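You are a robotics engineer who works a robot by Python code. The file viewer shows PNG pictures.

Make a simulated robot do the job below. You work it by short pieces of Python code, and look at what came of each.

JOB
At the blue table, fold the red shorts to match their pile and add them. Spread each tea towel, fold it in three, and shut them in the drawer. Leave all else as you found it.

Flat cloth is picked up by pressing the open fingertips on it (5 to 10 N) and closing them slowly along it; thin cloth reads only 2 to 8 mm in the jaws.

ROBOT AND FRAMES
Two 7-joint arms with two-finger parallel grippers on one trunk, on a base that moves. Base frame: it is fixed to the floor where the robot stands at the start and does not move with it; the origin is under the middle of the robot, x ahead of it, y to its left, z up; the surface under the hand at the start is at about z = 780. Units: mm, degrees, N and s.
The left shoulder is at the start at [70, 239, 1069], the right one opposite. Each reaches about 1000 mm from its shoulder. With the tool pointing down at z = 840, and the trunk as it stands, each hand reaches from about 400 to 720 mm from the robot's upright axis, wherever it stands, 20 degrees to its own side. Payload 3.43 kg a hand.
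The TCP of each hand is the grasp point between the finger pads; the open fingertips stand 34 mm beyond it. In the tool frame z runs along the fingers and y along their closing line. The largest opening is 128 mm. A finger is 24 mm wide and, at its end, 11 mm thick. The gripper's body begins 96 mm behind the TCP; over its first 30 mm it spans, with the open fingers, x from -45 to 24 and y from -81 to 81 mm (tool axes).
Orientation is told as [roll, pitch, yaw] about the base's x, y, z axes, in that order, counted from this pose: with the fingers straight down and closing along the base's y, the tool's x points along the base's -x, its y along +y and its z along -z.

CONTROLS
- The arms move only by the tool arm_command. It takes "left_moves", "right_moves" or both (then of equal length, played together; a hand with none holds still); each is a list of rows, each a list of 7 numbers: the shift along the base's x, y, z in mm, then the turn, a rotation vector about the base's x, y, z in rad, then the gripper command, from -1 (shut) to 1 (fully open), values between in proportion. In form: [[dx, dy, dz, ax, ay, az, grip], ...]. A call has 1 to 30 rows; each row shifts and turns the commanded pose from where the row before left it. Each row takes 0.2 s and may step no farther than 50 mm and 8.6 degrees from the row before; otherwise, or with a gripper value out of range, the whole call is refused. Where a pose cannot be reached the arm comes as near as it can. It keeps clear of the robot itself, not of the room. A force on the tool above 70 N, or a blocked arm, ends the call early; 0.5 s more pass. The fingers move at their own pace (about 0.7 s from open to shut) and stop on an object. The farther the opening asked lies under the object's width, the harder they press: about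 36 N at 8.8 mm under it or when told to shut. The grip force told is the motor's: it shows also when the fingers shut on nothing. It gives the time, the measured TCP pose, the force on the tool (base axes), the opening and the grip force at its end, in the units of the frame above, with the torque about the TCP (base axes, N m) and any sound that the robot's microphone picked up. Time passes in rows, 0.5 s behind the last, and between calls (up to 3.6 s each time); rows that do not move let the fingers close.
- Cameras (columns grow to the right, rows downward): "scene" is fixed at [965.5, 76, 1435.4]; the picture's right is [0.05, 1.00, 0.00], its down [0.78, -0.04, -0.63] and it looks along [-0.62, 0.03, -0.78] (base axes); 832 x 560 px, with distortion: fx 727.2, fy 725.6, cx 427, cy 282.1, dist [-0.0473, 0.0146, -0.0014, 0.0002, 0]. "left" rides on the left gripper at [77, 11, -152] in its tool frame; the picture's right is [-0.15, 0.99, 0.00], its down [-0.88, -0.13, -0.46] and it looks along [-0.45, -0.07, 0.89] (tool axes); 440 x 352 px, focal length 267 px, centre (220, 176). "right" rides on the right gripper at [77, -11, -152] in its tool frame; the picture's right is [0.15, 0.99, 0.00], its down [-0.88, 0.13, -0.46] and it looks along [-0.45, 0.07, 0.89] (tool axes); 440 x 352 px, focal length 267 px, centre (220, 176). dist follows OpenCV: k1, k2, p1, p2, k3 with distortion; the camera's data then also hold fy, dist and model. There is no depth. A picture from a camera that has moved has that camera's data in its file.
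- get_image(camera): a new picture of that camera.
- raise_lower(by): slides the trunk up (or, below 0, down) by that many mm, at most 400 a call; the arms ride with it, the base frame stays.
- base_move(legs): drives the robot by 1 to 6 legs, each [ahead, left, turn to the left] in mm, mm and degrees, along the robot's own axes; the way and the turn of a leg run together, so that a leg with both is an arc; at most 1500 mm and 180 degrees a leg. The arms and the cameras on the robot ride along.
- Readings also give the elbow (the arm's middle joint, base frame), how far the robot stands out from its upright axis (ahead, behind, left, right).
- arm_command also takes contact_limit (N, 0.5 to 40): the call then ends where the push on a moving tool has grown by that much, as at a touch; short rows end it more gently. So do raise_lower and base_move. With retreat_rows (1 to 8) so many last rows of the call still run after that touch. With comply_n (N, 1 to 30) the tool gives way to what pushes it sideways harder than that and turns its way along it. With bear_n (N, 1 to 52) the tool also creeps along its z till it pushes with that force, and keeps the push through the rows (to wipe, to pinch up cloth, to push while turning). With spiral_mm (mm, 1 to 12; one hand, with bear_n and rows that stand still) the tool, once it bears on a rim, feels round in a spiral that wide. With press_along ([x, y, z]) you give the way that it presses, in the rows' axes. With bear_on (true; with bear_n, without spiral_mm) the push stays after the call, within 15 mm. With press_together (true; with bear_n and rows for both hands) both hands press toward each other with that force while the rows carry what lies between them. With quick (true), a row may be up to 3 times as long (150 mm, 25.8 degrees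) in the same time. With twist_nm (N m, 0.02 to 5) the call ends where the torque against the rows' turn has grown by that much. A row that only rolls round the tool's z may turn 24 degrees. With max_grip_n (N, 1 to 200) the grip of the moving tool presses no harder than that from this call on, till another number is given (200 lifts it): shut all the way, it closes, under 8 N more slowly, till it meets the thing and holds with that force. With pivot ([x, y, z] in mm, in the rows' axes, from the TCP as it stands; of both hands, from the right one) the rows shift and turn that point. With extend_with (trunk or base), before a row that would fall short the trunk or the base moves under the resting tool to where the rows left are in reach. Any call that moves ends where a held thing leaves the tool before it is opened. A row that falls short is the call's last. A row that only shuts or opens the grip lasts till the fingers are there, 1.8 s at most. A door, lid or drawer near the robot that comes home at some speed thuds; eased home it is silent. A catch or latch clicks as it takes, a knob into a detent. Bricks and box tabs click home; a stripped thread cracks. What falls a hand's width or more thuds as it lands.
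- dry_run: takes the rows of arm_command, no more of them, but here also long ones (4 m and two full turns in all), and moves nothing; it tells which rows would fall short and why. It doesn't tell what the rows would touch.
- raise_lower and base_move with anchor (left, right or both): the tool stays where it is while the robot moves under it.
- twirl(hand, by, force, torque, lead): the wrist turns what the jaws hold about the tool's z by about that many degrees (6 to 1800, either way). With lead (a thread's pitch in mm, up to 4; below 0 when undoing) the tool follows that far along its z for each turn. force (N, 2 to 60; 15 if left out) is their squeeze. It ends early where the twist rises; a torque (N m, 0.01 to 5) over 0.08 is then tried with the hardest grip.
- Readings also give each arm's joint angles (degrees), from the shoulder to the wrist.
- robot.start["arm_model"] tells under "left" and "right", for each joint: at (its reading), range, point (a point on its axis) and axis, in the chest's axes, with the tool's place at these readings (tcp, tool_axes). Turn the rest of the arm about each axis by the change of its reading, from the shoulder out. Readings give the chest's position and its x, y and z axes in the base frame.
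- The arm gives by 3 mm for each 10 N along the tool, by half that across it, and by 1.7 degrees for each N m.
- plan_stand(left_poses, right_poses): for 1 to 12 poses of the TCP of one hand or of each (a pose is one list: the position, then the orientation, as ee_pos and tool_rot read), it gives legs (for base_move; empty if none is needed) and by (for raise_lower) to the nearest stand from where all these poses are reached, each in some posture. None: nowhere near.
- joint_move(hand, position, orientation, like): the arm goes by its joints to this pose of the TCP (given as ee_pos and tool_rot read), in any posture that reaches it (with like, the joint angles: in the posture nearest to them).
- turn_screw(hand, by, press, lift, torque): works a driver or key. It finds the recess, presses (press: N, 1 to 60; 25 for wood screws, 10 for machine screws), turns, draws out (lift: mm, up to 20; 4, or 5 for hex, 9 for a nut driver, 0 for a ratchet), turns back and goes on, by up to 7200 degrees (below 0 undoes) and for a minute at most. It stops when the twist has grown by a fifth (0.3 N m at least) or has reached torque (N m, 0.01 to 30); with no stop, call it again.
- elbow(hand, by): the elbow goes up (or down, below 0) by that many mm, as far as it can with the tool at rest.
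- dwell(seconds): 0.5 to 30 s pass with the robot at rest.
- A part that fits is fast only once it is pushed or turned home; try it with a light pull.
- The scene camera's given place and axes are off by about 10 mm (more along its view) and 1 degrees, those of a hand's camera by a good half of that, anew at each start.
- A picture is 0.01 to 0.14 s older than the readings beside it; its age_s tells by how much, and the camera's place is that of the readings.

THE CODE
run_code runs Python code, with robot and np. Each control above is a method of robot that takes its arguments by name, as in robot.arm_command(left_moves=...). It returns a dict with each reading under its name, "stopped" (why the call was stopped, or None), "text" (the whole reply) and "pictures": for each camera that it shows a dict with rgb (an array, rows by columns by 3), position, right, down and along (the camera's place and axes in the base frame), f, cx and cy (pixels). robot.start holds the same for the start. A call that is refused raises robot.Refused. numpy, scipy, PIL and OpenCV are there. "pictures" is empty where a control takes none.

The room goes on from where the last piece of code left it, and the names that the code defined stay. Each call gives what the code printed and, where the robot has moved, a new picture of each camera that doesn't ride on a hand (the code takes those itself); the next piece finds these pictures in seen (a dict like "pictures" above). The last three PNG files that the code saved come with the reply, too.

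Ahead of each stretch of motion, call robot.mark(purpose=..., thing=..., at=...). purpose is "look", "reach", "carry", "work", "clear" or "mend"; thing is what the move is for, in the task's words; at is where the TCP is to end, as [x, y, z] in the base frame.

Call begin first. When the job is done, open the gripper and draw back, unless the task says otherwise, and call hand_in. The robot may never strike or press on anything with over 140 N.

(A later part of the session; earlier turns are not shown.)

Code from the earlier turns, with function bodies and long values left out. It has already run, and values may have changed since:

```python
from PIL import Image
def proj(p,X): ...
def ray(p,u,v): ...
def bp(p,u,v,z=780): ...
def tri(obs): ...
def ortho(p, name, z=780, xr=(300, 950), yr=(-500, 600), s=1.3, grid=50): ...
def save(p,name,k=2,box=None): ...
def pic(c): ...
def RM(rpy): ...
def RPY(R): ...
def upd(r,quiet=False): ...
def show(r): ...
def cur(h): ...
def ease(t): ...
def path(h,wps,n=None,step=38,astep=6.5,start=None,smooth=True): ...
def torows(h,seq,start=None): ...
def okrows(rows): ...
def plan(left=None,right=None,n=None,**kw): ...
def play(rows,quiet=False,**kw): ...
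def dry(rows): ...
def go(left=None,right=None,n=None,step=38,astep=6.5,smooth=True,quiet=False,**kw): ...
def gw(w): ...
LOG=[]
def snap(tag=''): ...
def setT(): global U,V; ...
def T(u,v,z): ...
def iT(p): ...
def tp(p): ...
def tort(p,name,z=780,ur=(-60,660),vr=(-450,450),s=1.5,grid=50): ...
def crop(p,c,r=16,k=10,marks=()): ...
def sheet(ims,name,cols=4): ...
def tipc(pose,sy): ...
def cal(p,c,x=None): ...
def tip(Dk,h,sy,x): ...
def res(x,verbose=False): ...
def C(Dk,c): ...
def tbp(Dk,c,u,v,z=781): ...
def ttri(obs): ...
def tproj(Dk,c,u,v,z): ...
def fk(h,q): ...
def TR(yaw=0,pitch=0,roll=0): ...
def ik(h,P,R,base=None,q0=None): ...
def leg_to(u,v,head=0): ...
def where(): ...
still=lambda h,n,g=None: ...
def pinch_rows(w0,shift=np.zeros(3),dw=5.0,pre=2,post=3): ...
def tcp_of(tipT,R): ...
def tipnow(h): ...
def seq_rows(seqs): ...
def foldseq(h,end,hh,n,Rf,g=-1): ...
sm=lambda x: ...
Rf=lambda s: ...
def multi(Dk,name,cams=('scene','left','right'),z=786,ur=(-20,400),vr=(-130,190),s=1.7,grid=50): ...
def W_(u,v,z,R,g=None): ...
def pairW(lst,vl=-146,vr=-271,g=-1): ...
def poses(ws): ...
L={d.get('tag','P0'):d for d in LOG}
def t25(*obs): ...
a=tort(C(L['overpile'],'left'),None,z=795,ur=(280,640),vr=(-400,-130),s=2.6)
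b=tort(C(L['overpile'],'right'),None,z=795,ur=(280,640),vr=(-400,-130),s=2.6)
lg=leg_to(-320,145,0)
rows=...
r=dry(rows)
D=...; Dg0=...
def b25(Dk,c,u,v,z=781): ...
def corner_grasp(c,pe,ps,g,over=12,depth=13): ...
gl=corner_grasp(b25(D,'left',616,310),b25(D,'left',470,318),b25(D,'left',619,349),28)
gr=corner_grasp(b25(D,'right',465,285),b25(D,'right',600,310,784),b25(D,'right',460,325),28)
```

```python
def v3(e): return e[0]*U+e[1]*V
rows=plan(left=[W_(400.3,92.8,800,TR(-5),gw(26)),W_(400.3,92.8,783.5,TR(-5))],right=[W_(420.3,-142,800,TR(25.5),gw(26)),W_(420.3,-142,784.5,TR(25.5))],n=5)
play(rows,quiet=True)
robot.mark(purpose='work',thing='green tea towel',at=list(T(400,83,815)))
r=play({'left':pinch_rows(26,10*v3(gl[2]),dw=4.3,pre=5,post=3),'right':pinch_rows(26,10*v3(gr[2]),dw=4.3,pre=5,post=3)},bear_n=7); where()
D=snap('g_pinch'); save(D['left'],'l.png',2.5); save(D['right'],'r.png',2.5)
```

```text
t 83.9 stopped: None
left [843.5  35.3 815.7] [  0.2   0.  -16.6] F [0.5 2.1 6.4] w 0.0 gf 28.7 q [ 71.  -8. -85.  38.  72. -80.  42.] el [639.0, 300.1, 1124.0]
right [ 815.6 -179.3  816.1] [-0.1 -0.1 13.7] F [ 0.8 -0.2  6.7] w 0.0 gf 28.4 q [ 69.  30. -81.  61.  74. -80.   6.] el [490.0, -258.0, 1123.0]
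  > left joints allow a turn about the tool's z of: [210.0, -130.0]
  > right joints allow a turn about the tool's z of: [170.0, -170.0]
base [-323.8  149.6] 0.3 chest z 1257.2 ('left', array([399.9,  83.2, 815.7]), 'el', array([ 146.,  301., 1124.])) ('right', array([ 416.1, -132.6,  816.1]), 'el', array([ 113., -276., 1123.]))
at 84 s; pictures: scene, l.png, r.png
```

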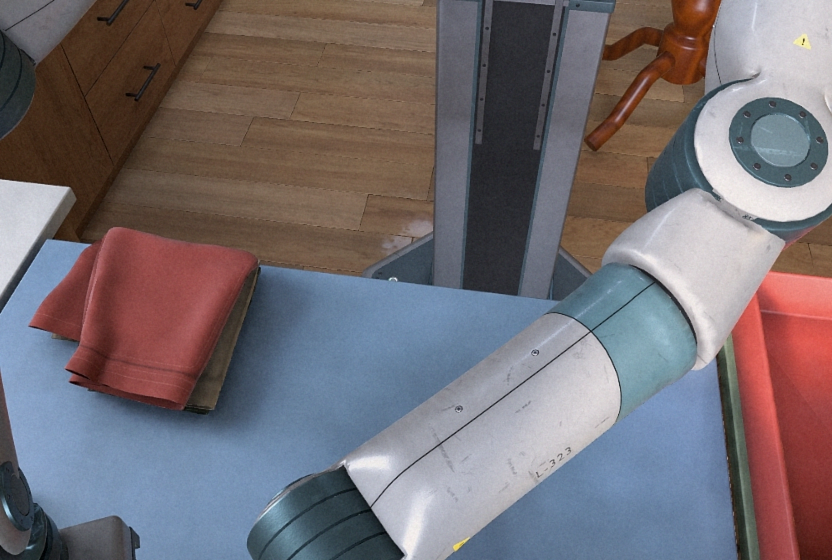

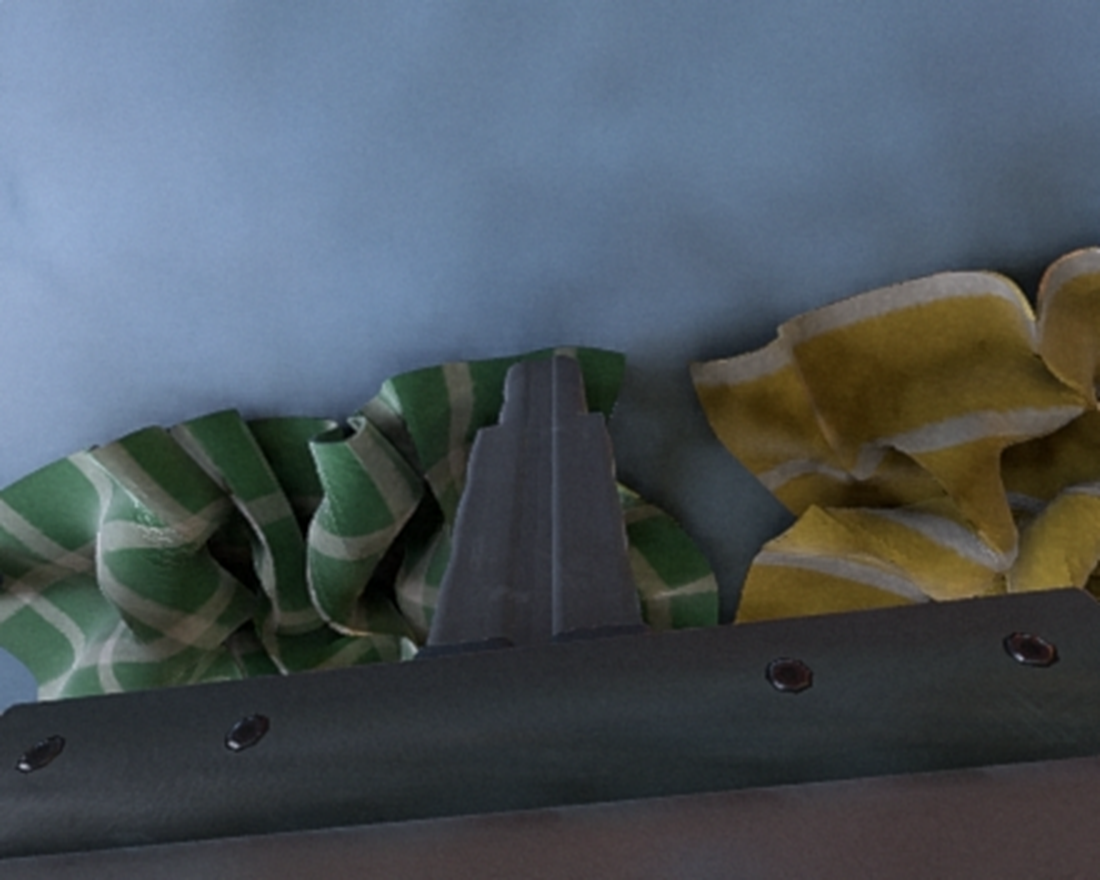

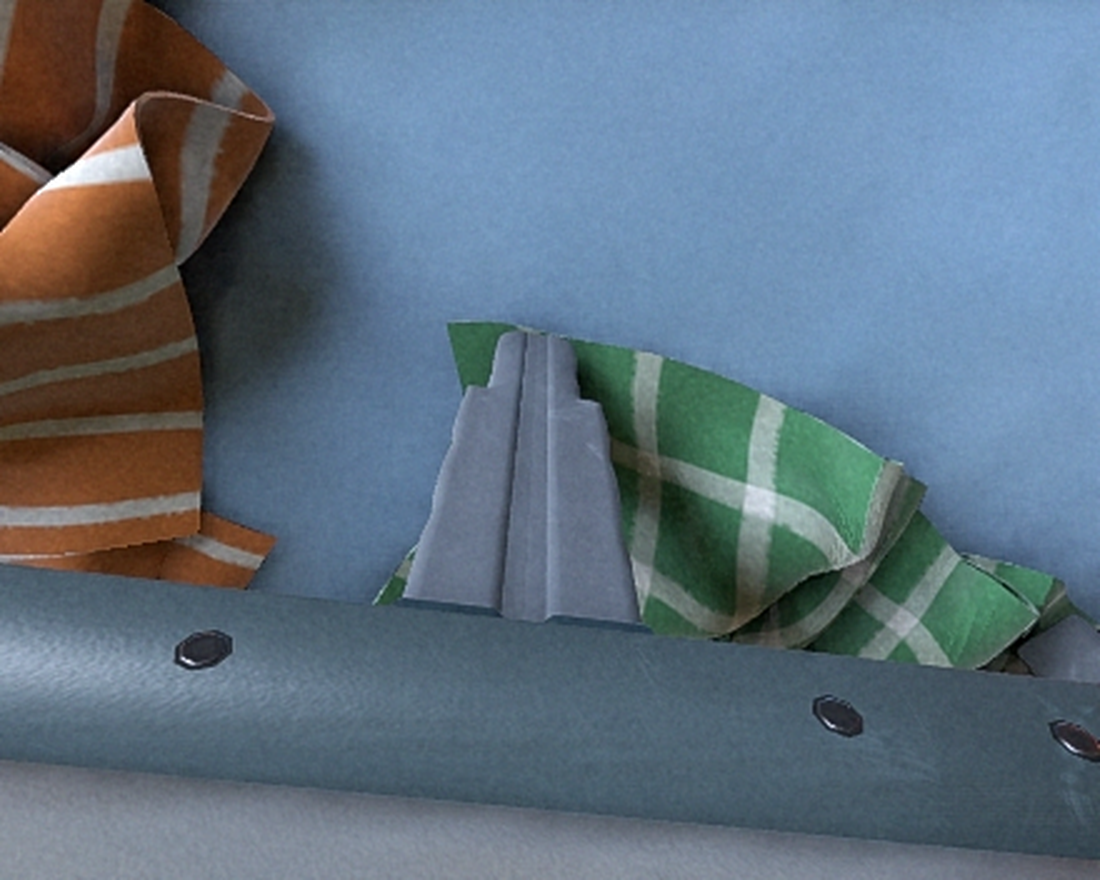

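```python
gl=corner_grasp(b25(D,'left',625,353,783),b25(D,'left',440,364,784),b25(D,'left',613,412,783),44,over=13,depth=14); gr=corner_grasp(b25(D,'right',448,323,783),b25(D,'right',650,352,785),b25(D,'right',463,385,783),44,over=13,depth=14)
print(b25(D,'left',625,353,783),b25(D,'right',448,323,783),gl,gr)
```

```text
[391.6 109.  783. ] [ 416.2 -160.7  783. ] (array([398.6,  69.3]), np.float64(-10.3), array([-0.17920727, -0.98381134])) (array([ 411.8, -119.2]), np.float64(25.7), array([-0.43324008,  0.90127856]))
at 84 s; pictures: none, as the robot has not moved
```

```python
robot.mark(purpose='mend',thing='green tea towel',at=list(T(400,71,815)))
tl,tr=tipnow('left'),tipnow('right')
rows=plan(left=[W_(tl[0],tl[1],795,TR(-5),-1),W_(400,73,803,TR(-7),gw(44)),W_(400,71,800,TR(-7)),W_(400,71,783,TR(-7))],
          right=[W_(tr[0],tr[1],795,TR(25.5),-1),W_(412.5,-121,803,TR(25.5),gw(44)),W_(412,-120,800,TR(25.5)),W_(412,-120,783.5,TR(25.5))],n=8)
play(rows,quiet=True)
robot.mark(purpose='work',thing='green tea towel',at=list(T(400,60,815)))
r=play({'left':pinch_rows(44,8*v3(gl[2]),pre=4,post=3),'right':pinch_rows(44,8*v3(gr[2]),pre=4,post=3)},bear_n=7); where()
D=snap('g_pinch2'); save(D['left'],'l.png',2.5); save(D['right'],'r.png',2.5)
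```

```text
t 89.0 stopped: None
left [838.5  15.7 815.7] [  0.   -0.1 -18.8] F [0.7 1.9 6.9] w 2.0 gf 35.9 q [ 71. -11. -84.  34.  72. -79.  38.] el [628.0, 276.0, 1126.0]
right [ 812.2 -158.9  816.2] [ 0.   0.2 13.8] F [ 0.4 -0.7  7.2] w 2.3 gf 36.1 q [ 68.  29. -80.  64.  74. -81.   9.] el [492.0, -254.0, 1119.0]
  > left joints allow a turn about the tool's z of: [210.0, -140.0]
  > right joints allow a turn about the tool's z of: [170.0, -180.0]
base [-323.8  149.6] 0.3 chest z 1257.3 ('left', array([398.9,  63. , 815.7]), 'el', array([ 140.,  275., 1126.])) ('right', array([ 408.6, -113.3,  816.2]), 'el', array([ 114., -271., 1119.]))
at 89 s; pictures: scene, l.png, r.png
```

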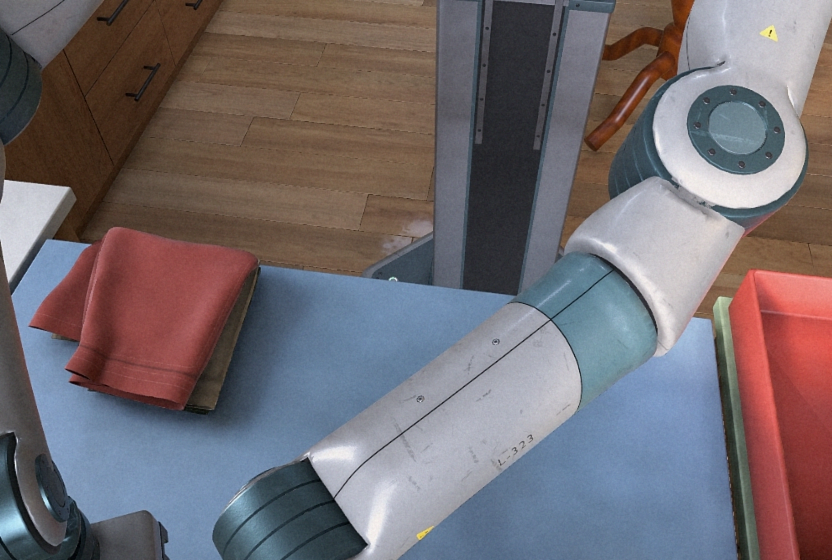

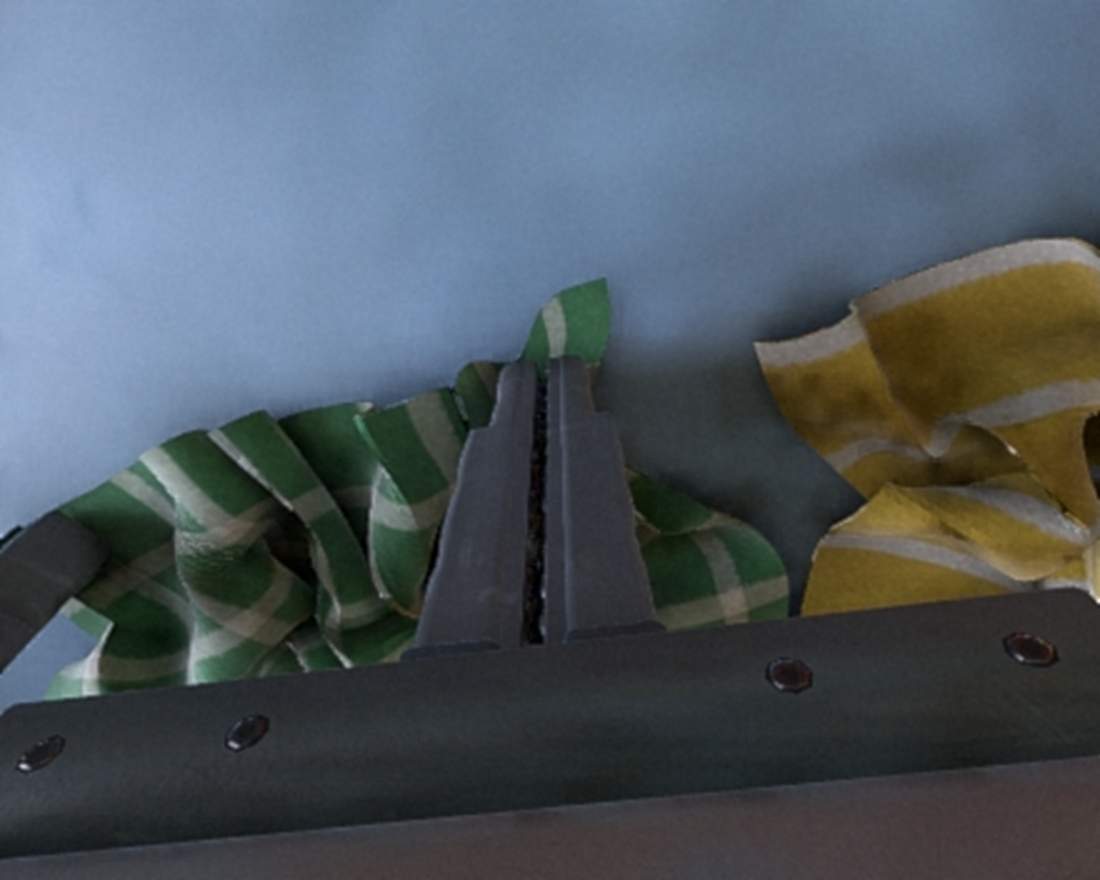

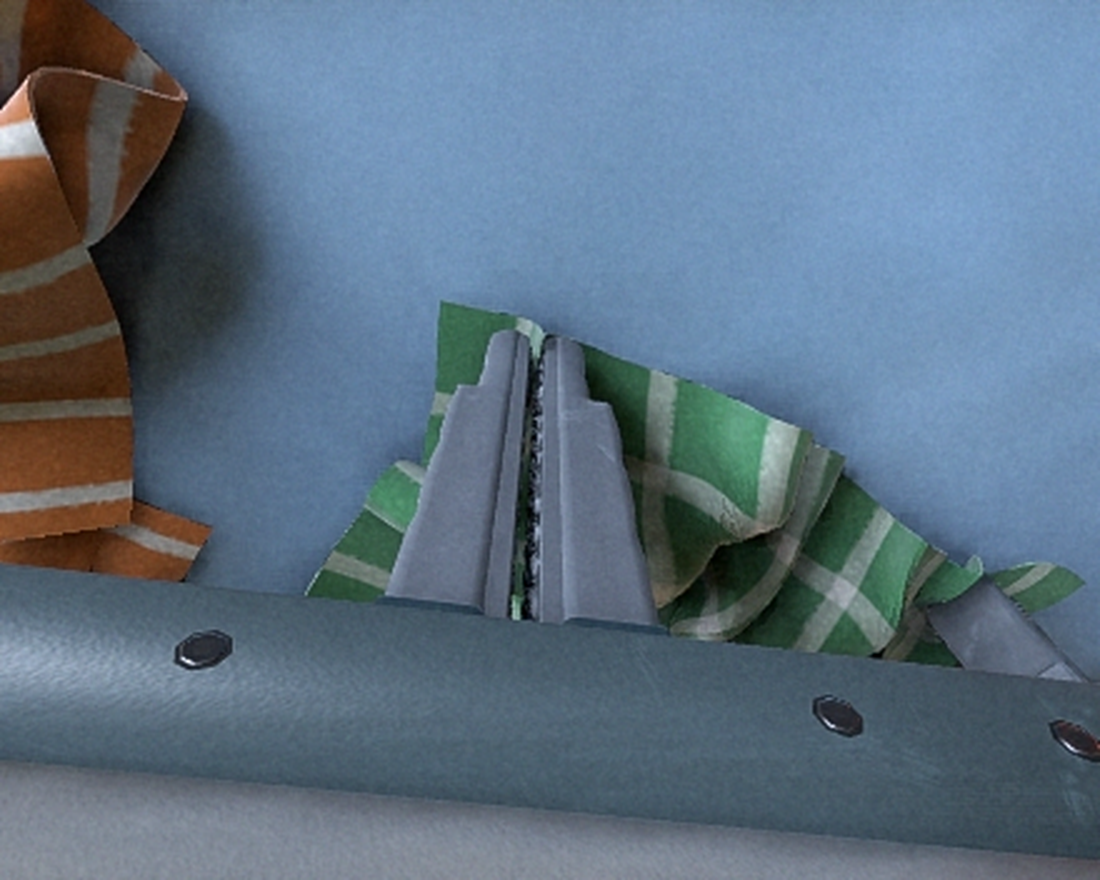

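```python
robot.mark(purpose='work',thing='green tea towel',at=list(T(330,230,1160)))
rows=plan(left=[W_(392,66,850,TR(-6),-1),W_(365,105,1000,TR(-2,5)),W_(335,190,1130,TR(0,12))],right=[W_(400,-116,850,TR(22),-1),W_(368,-115,1000,TR(8,5)),W_(335,-80,1130,TR(0,12))],step=28)
r=dry(rows)
if 'every row' in r['text']:
    play(rows); where()
    D=snap('g_lift'); save(D['left'],'l.png',2.5); save(D['right'],'r.png',2.5)
```

```text
14 rows: every row is in reach
t 92.4 stopped: None
left [ 793.2  154.5 1160.5] [ -0.1 -11.8 -12. ] F [ 0.5 -0.2 -0.4] w 2.0 gf 35.9 q [ 98.  19. -80.  93.  86. -99.  73.] el [690.0, 493.0, 1318.0]
right [ 739.2 -110.  1160.3] [ -0.2 -12.1 -11.5] F [ 0.7  0.3 -0.1] w 2.3 gf 36.6 q [  94.   41.  -74.  101.   86. -102.   59.] el [457.0, -323.0, 1288.0]
  > left joints allow a turn about the tool's z of: [240.0, -100.0]
  > right joints allow a turn about the tool's z of: [110.0, -230.0]
base [-323.8  149.6] 0.3 chest z 1256.1 ('left', array([ 326.4,  189.7, 1160.5]), 'el', array([ 157.,  500., 1318.])) ('right', array([ 327.2,  -80.2, 1160.3]), 'el', array([  94., -346., 1288.]))
at 93 s; pictures: scene, l.png, r.png
```

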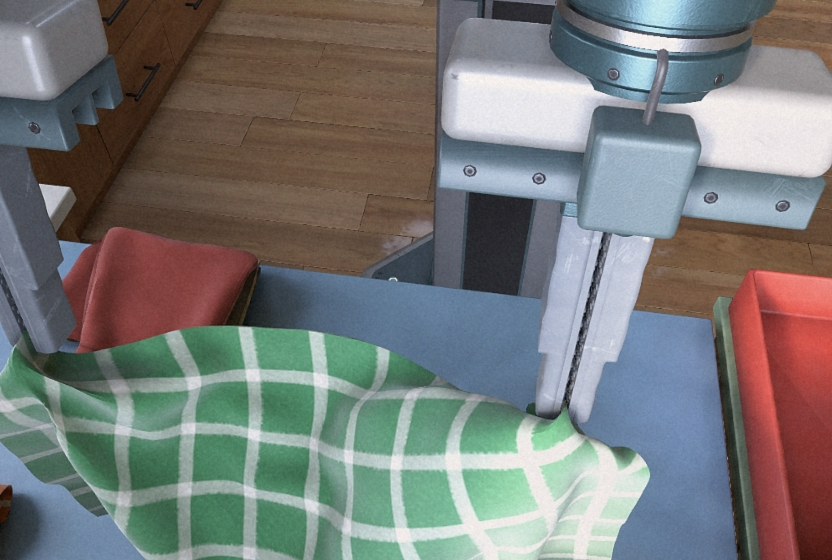

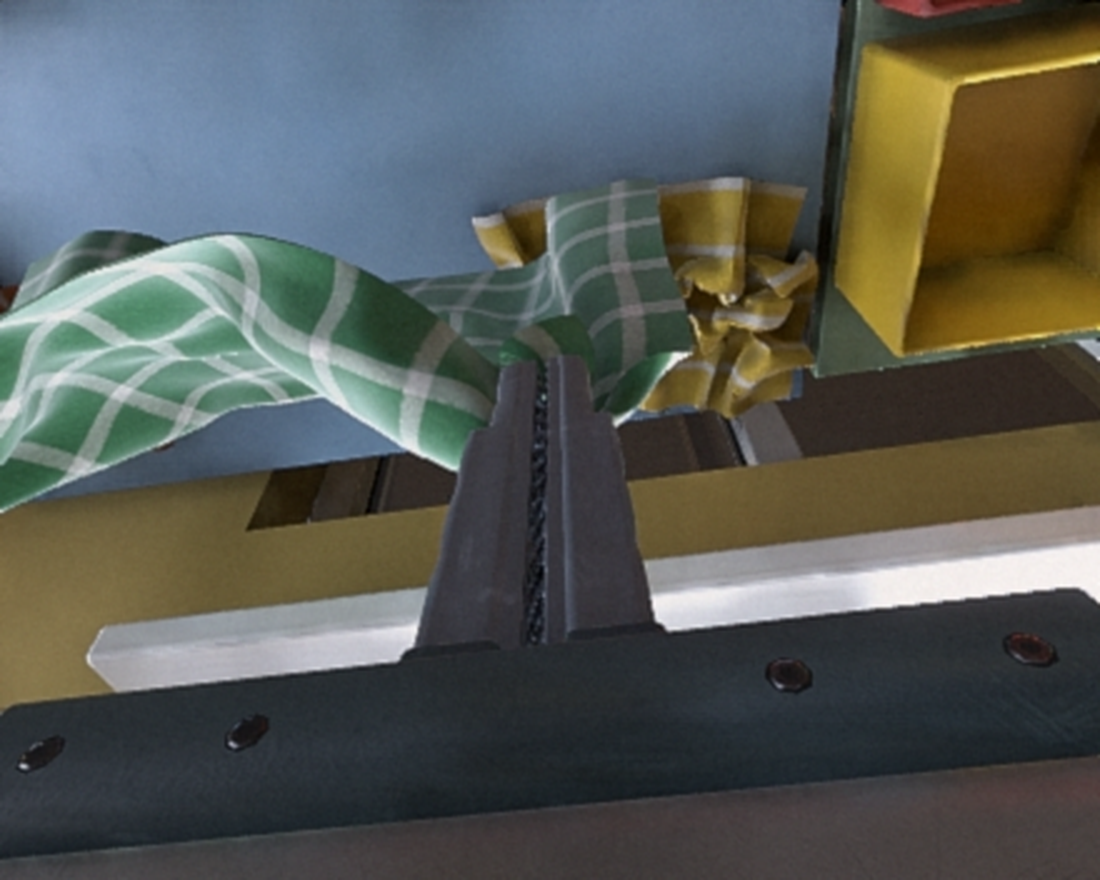

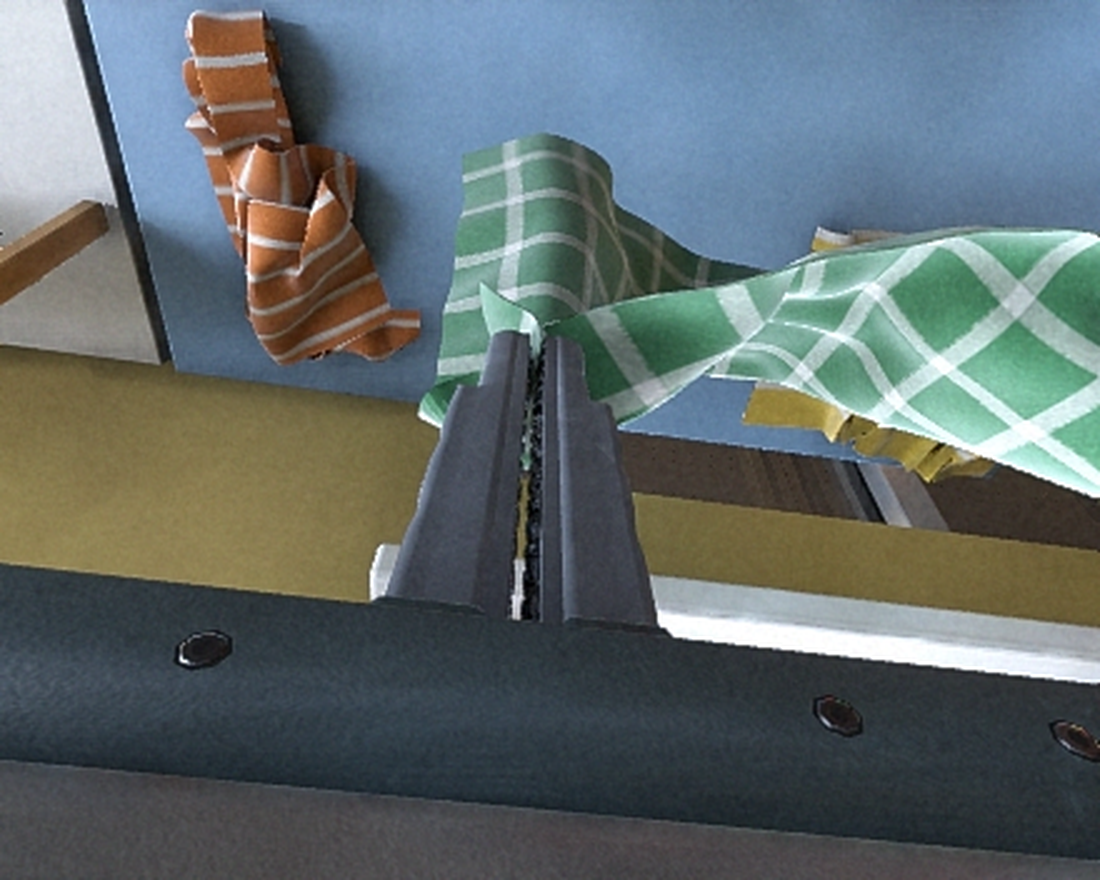

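```python
def t3(Dk,**kw):
    obs=[]
    for c,(u,v) in kw.items():
        obs.append((Dk,c,u,v) if c=='scene' else (Dk,c,u/2.5-.3,v/2.5-.3))
    return ttri(obs)
for kw in [dict(scene=(385,348),left=(345,262)),dict(scene=(318,332),left=(232,237)),dict(scene=(318,332),right=(1090,235)),dict(scene=(248,326),right=(945,238)),dict(scene=(248,326),left=(125,268)),dict(scene=(105,350),right=(730,285)),dict(scene=(175,330),right=(830,255)),dict(scene=(440,380),left=(445,322)),
           dict(scene=(100,517),right=(463,155))]:
    print(kw,t3(D,**kw))
save(D['scene'],'a.png',2,(0,280,700,560))
```

```text
{'scene': (385, 348), 'left': (345, 262)} (array([ 296. ,  110.4, 1087.9]), [array([29.3, 13.5]), array([-23.4,   1.9])])
{'scene': (318, 332), 'left': (232, 237)} (array([ 285.8,   68.3, 1075. ]), [array([29.9, 17.6]), array([-26.8,   1.9])])
{'scene': (318, 332), 'right': (1090, 235)} (array([ 285.1,   60.7, 1103.7]), [array([ 13.1, -12.4]), array([-17.5,   7. ])])
{'scene': (248, 326), 'right': (945, 238)} (array([ 290.7,   21.5, 1106.3]), [array([13.3, -9.8]), array([-14. ,   6.6])])
{'scene': (248, 326), 'left': (125, 268)} (array([ 290.3,   25.4, 1074.9]), [array([28.8, 20.8]), array([-28.3,   2.3])])
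{'scene': (105, 350), 'right': (730, 285)} (array([ 317.9,  -40.3, 1112.2]), [array([ 32. , -14.2]), array([-21.8,  13.2])])
{'scene': (175, 330), 'right': (830, 255)} (array([ 301.1,  -12.5, 1111.7]), [array([ 20.7, -11.9]), array([-17.7,   9.5])])
{'scene': (440, 380), 'left': (445, 322)} (array([ 316.7,  142.9, 1100. ]), [array([27.8,  9.6]), array([-19.4,   1.6])])
{'scene': (100, 517), 'right': (463, 155)} (array([ 350.2, -133.1,  882.9]), [array([ 1. , -0.3]), array([-0.4,  0.2])])
at 93 s; pictures: a.png
```

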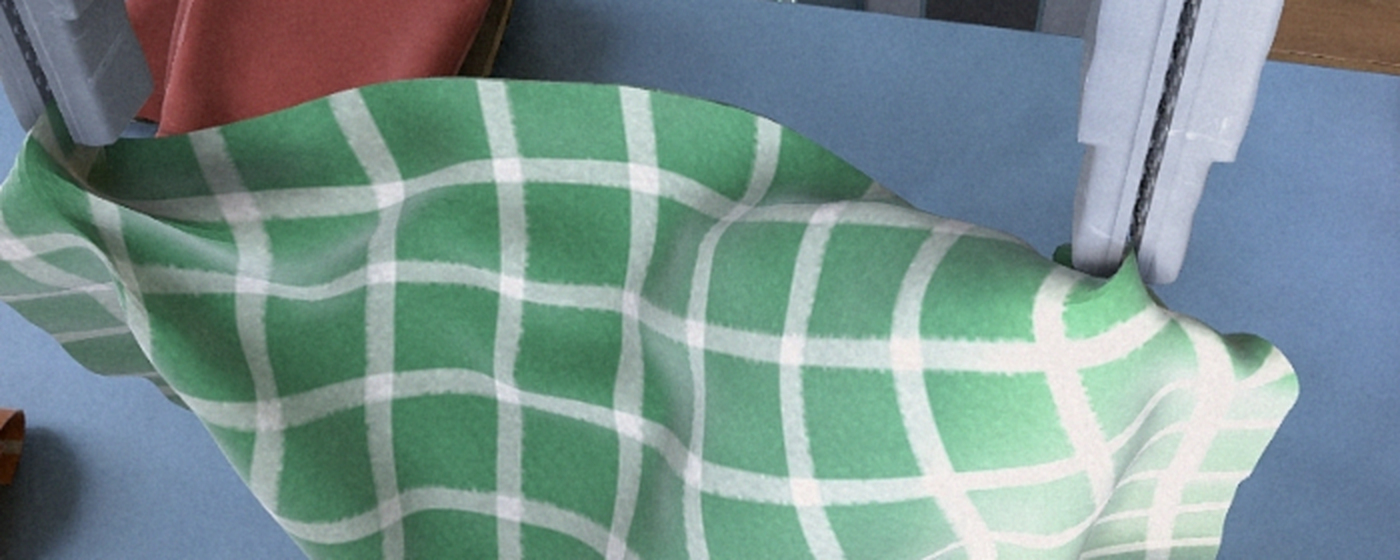

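```python
go(left=[W_(315,297,1075,TR(0,6),-1)],right=[W_(315,3,1075,TR(0,6),-1)],step=20); where()
D=snap('g_hang'); save(D['left'],'l.png',2.5); save(D['right'],'r.png',2.5)
```

```text
t 99.0 stopped: None
left [ 800.3  263.1 1108.8] [ -0.3  -5.9 -11.5] F [-0.1  0.1 -0.8] w 2.0 gf 35.9 q [ 92.  32. -79. 100.  88. -99.  67.] el [677.0, 588.0, 1277.0]
right [ 740.5  -25.  1109.1] [  0.   -6.2 -11.7] F [0.3 0.6 0. ] w 2.3 gf 35.8 q [  90.   32.  -76.  100.   86. -102.   67.] el [505.0, -274.0, 1263.0]
  > left joints allow a turn about the tool's z of: [230.0, -100.0]
  > right joints allow a turn about the tool's z of: [100.0, -230.0]
base [-323.8  149.6] 0.3 chest z 1256.1 ('left', array([ 311.4,  297.5, 1108.8]), 'el', array([ 125.,  591., 1277.])) ('right', array([ 311.2,    3.3, 1109.1]), 'el', array([ 131., -288., 1263.]))
at 99 s; pictures: scene, l.png, r.png
```

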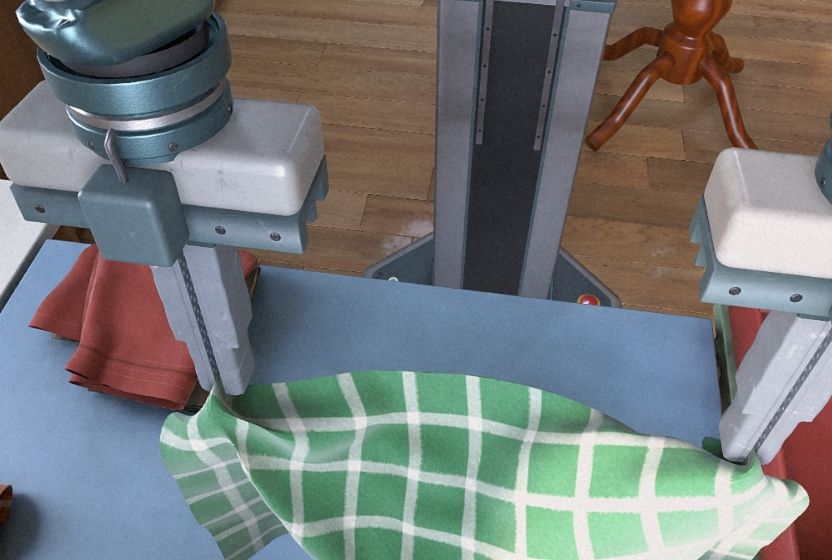

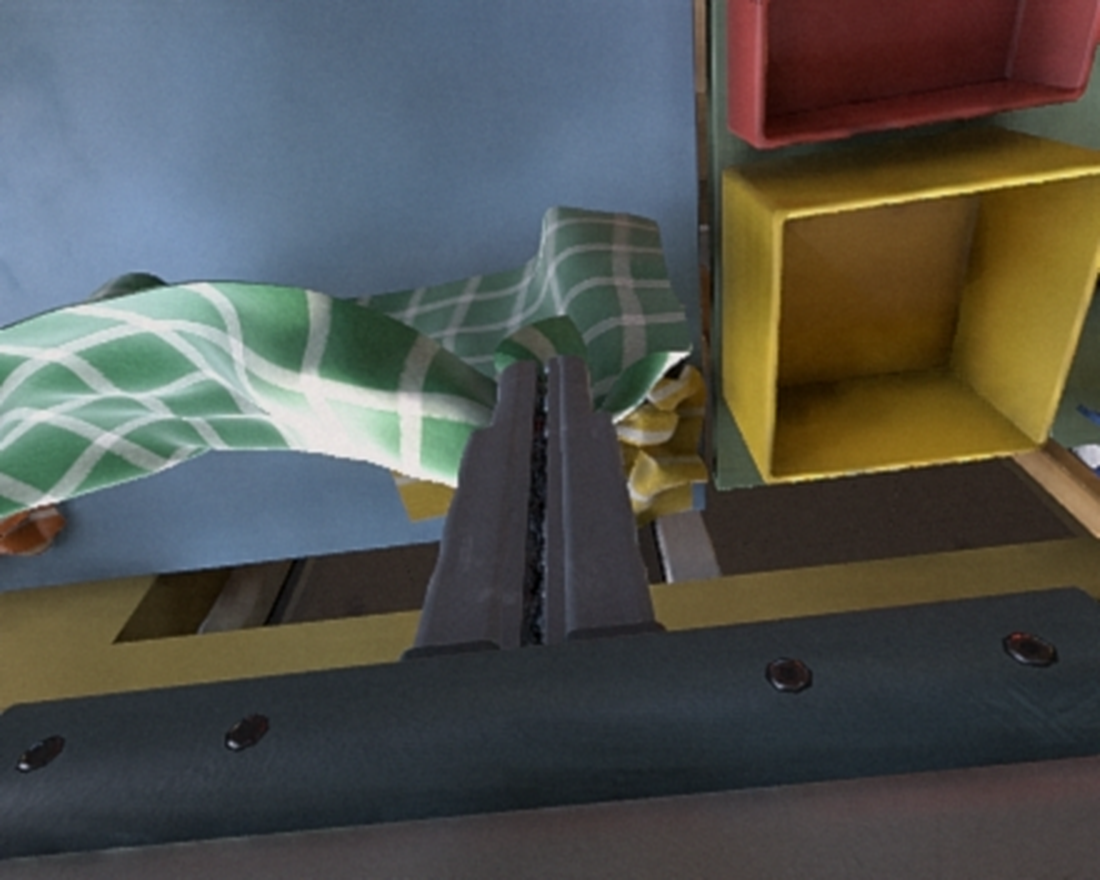

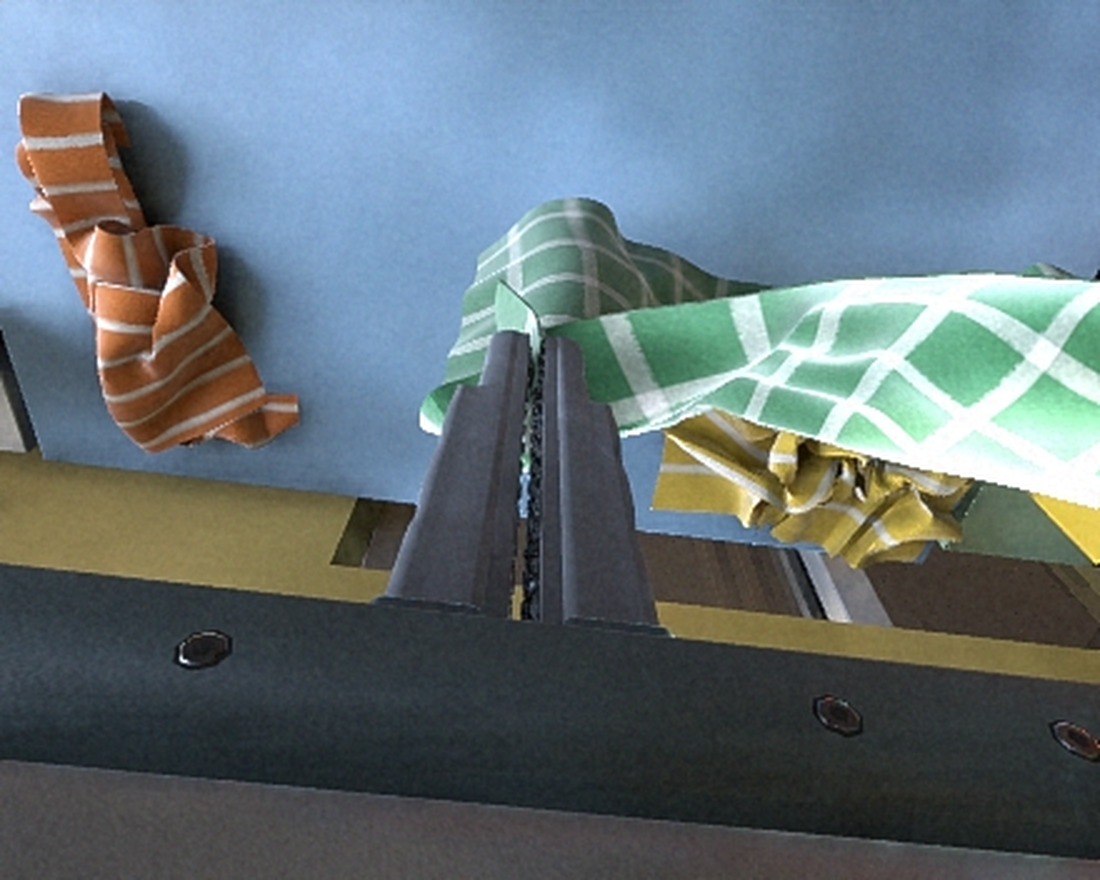

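```python
def pair2(lst,vc,sp,g=-1,yaw=0):
    return dict(left=[W_(u,vc+sp/2,z,TR(yaw,t),g) for u,z,t in lst],right=[W_(u,vc-sp/2,z,TR(yaw,t),g) for u,z,t in lst])
rows=plan(**pair2([(292,1062,5),(262,1005,4),(190,920,2),(115,848,0),(62,806,0)],150,304),step=22)
r=dry(rows)
if 'every row' in r['text']:
    play(rows); where()
    D=snap('g_lay'); save(D['left'],'l.png',2.5); save(D['right'],'r.png',2.5); tort(C(D,'scene'),'a.png',z=781,ur=(-40,360),vr=(-130,420),s=2)
```

```text
17 rows: every row is in reach
t 103.7 stopped: None
left [557.2 317.7 840.1] [  0.1   0.  -11.6] F [0.6 0.  0.3] w 2.0 gf 36.0 q [ 65.  40. -96. 134.  61. -88.  96.] el [625.0, 647.0, 1106.0]
right [495.1  20.4 840.8] [  0.2   0.3 -11.7] F [ 0.9 -0.1  0.5] w 2.3 gf 35.7 q [ 64.  40. -94. 134.  61. -89.  95.] el [428.0, -311.0, 1101.0]
  > left joints allow a turn about the tool's z of: [290.0, -90.0]
  > right joints allow a turn about the tool's z of: [90.0, -290.0]
base [-323.8  149.6] 0.3 chest z 1256.2 ('left', array([ 62.2, 301.7, 840.1]), 'el', array([  62.,  638., 1106.])) ('right', array([ 61.7,  -2.1, 840.8]), 'el', array([  63., -340., 1101.]))
at 104 s; pictures: scene, l.png, r.png, a.png
```

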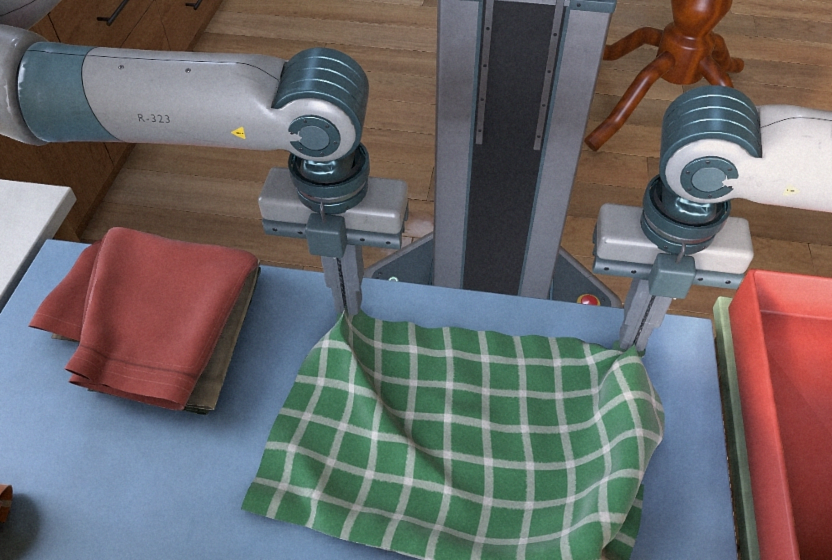

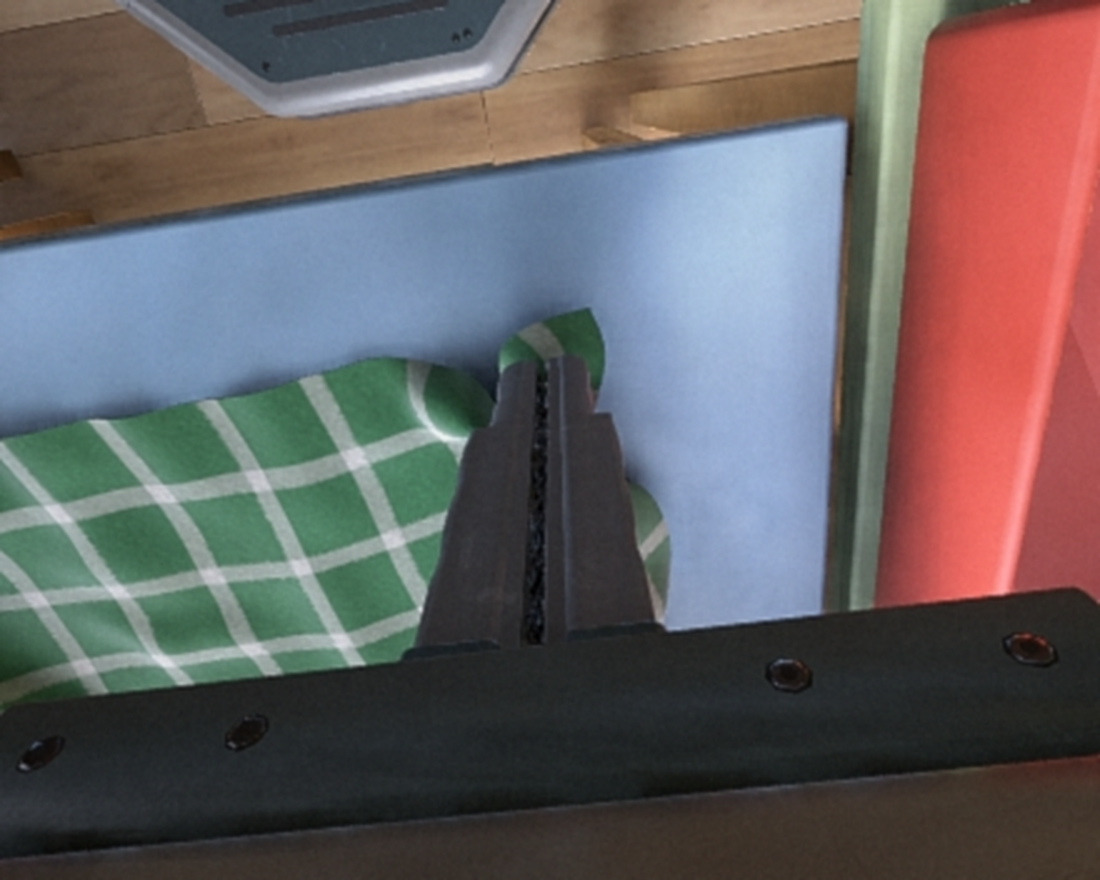

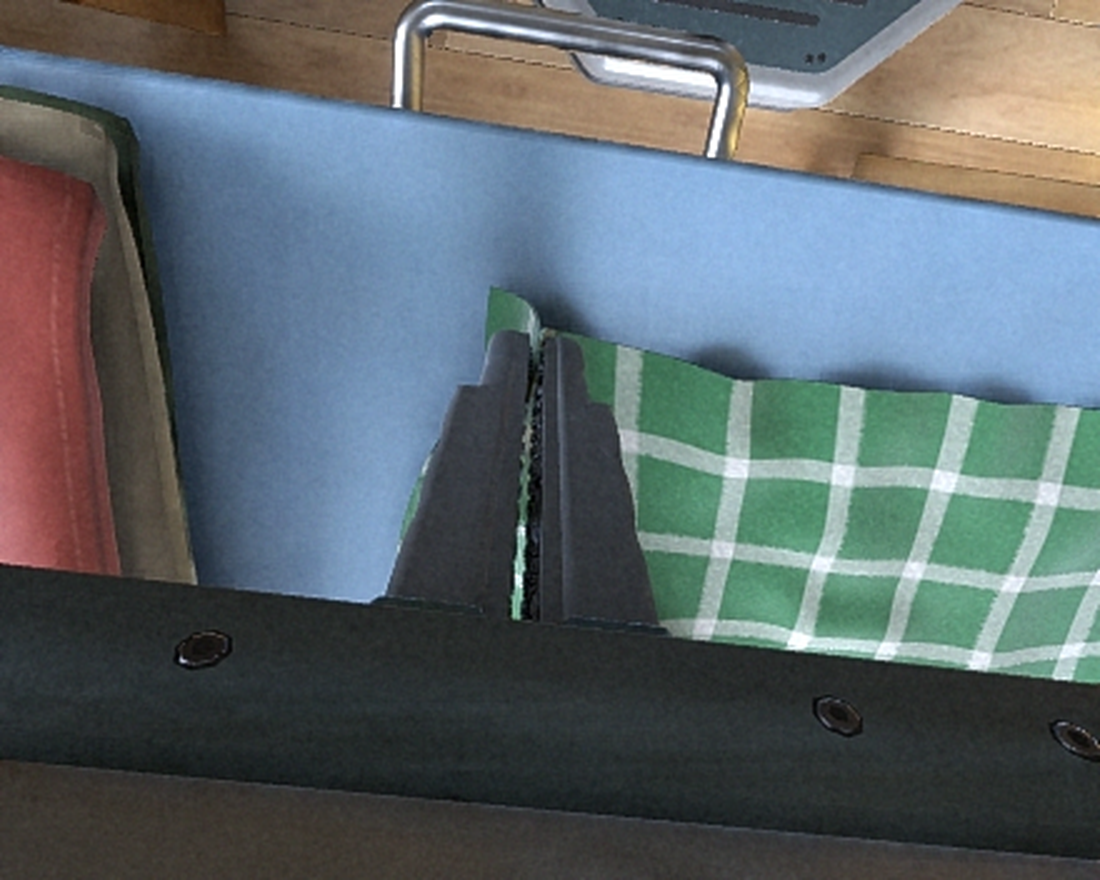

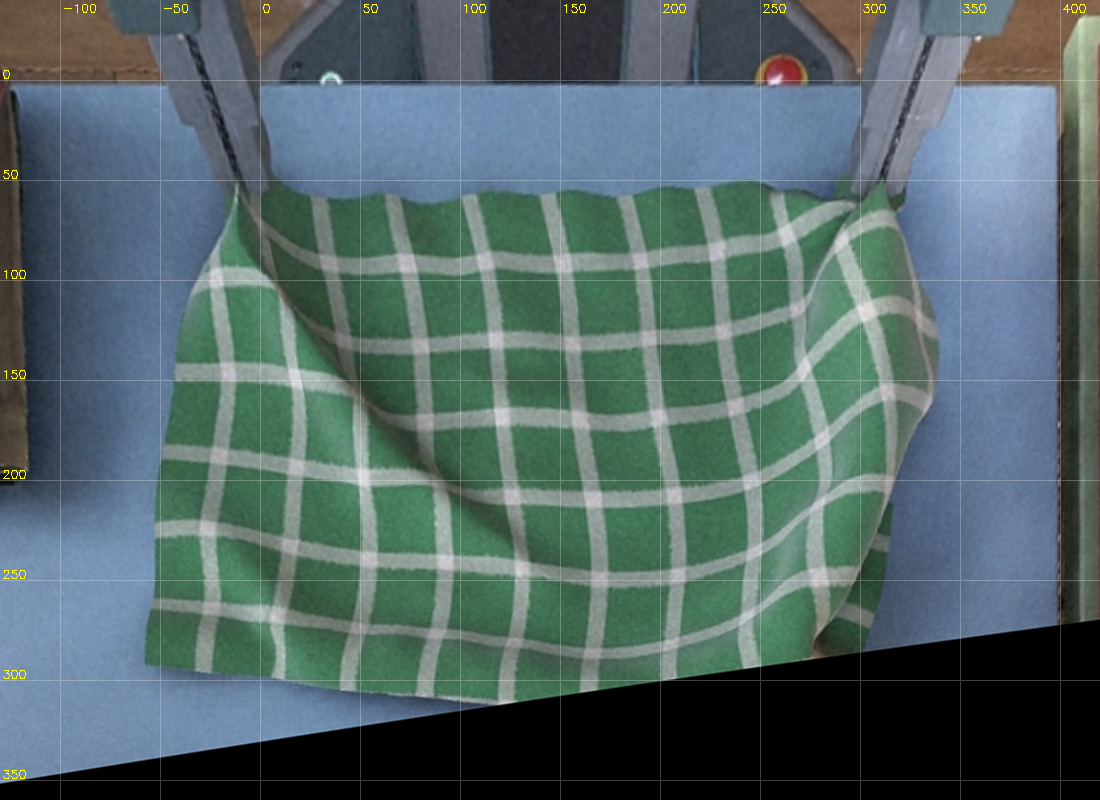

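```python
def unpinch_rows(w1,shift=np.zeros(3),dw=7.0,pre=3,post=1,w0=3):
    n=max(2,int(round((w1-13)/dw))); ws=list(np.linspace(13,w1,n+1)); rows=[[0,0,0,0,0,0,-1]]*pre; prev=w0
    for w in ws:
        d=np.asarray(shift)*(w-prev)/(w1-w0); prev=w; rows.append([*map(float,d),0,0,0,gw(w)])
    return rows+[[0,0,0,0,0,0,gw(w1)]]*post
go(**pair2([(50,793,0),(47,783.5,0)],150,307),n=4,quiet=True)
r=play({'left':unpinch_rows(50,24*V),'right':unpinch_rows(46,-22*V)},bear_n=4); where()
D=snap('g_open'); save(D['left'],'l.png',2.5); save(D['right'],'r.png',2.5); tort(C(D,'scene'),'a.png',z=781,ur=(-40,360),vr=(-130,420),s=2)
```

```text
t 107.5 stopped: None
left [547.4 345.6 815.9] [ -0.2   0.2 -11.7] F [-0.9 -0.1  1.5] w 49.9 gf 0.4 q [ 62.  44. -98. 135.  56. -86.  93.] el [605.1, 677.0, 1097.0]
right [475.9   0.9 816.3] [  0.    0.  -11.6] F [1.1 1.2 3.5] w 46.3 gf 0.1 q [ 61.  44. -96. 135.  56. -87.  94.] el [400.0, -327.0, 1090.0]
  > left joints allow a turn about the tool's z of: [290.0, -100.0]
  > right joints allow a turn about the tool's z of: [100.0, -290.0]
base [-323.8  149.6] 0.3 chest z 1256.2 ('left', array([ 47. , 327. , 815.9]), 'el', array([  36.,  663., 1097.])) ('right', array([ 46.9, -25. , 816.3]), 'el', array([  39., -362., 1090.]))
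at 107 s; pictures: scene, l.png, r.png, a.png
```

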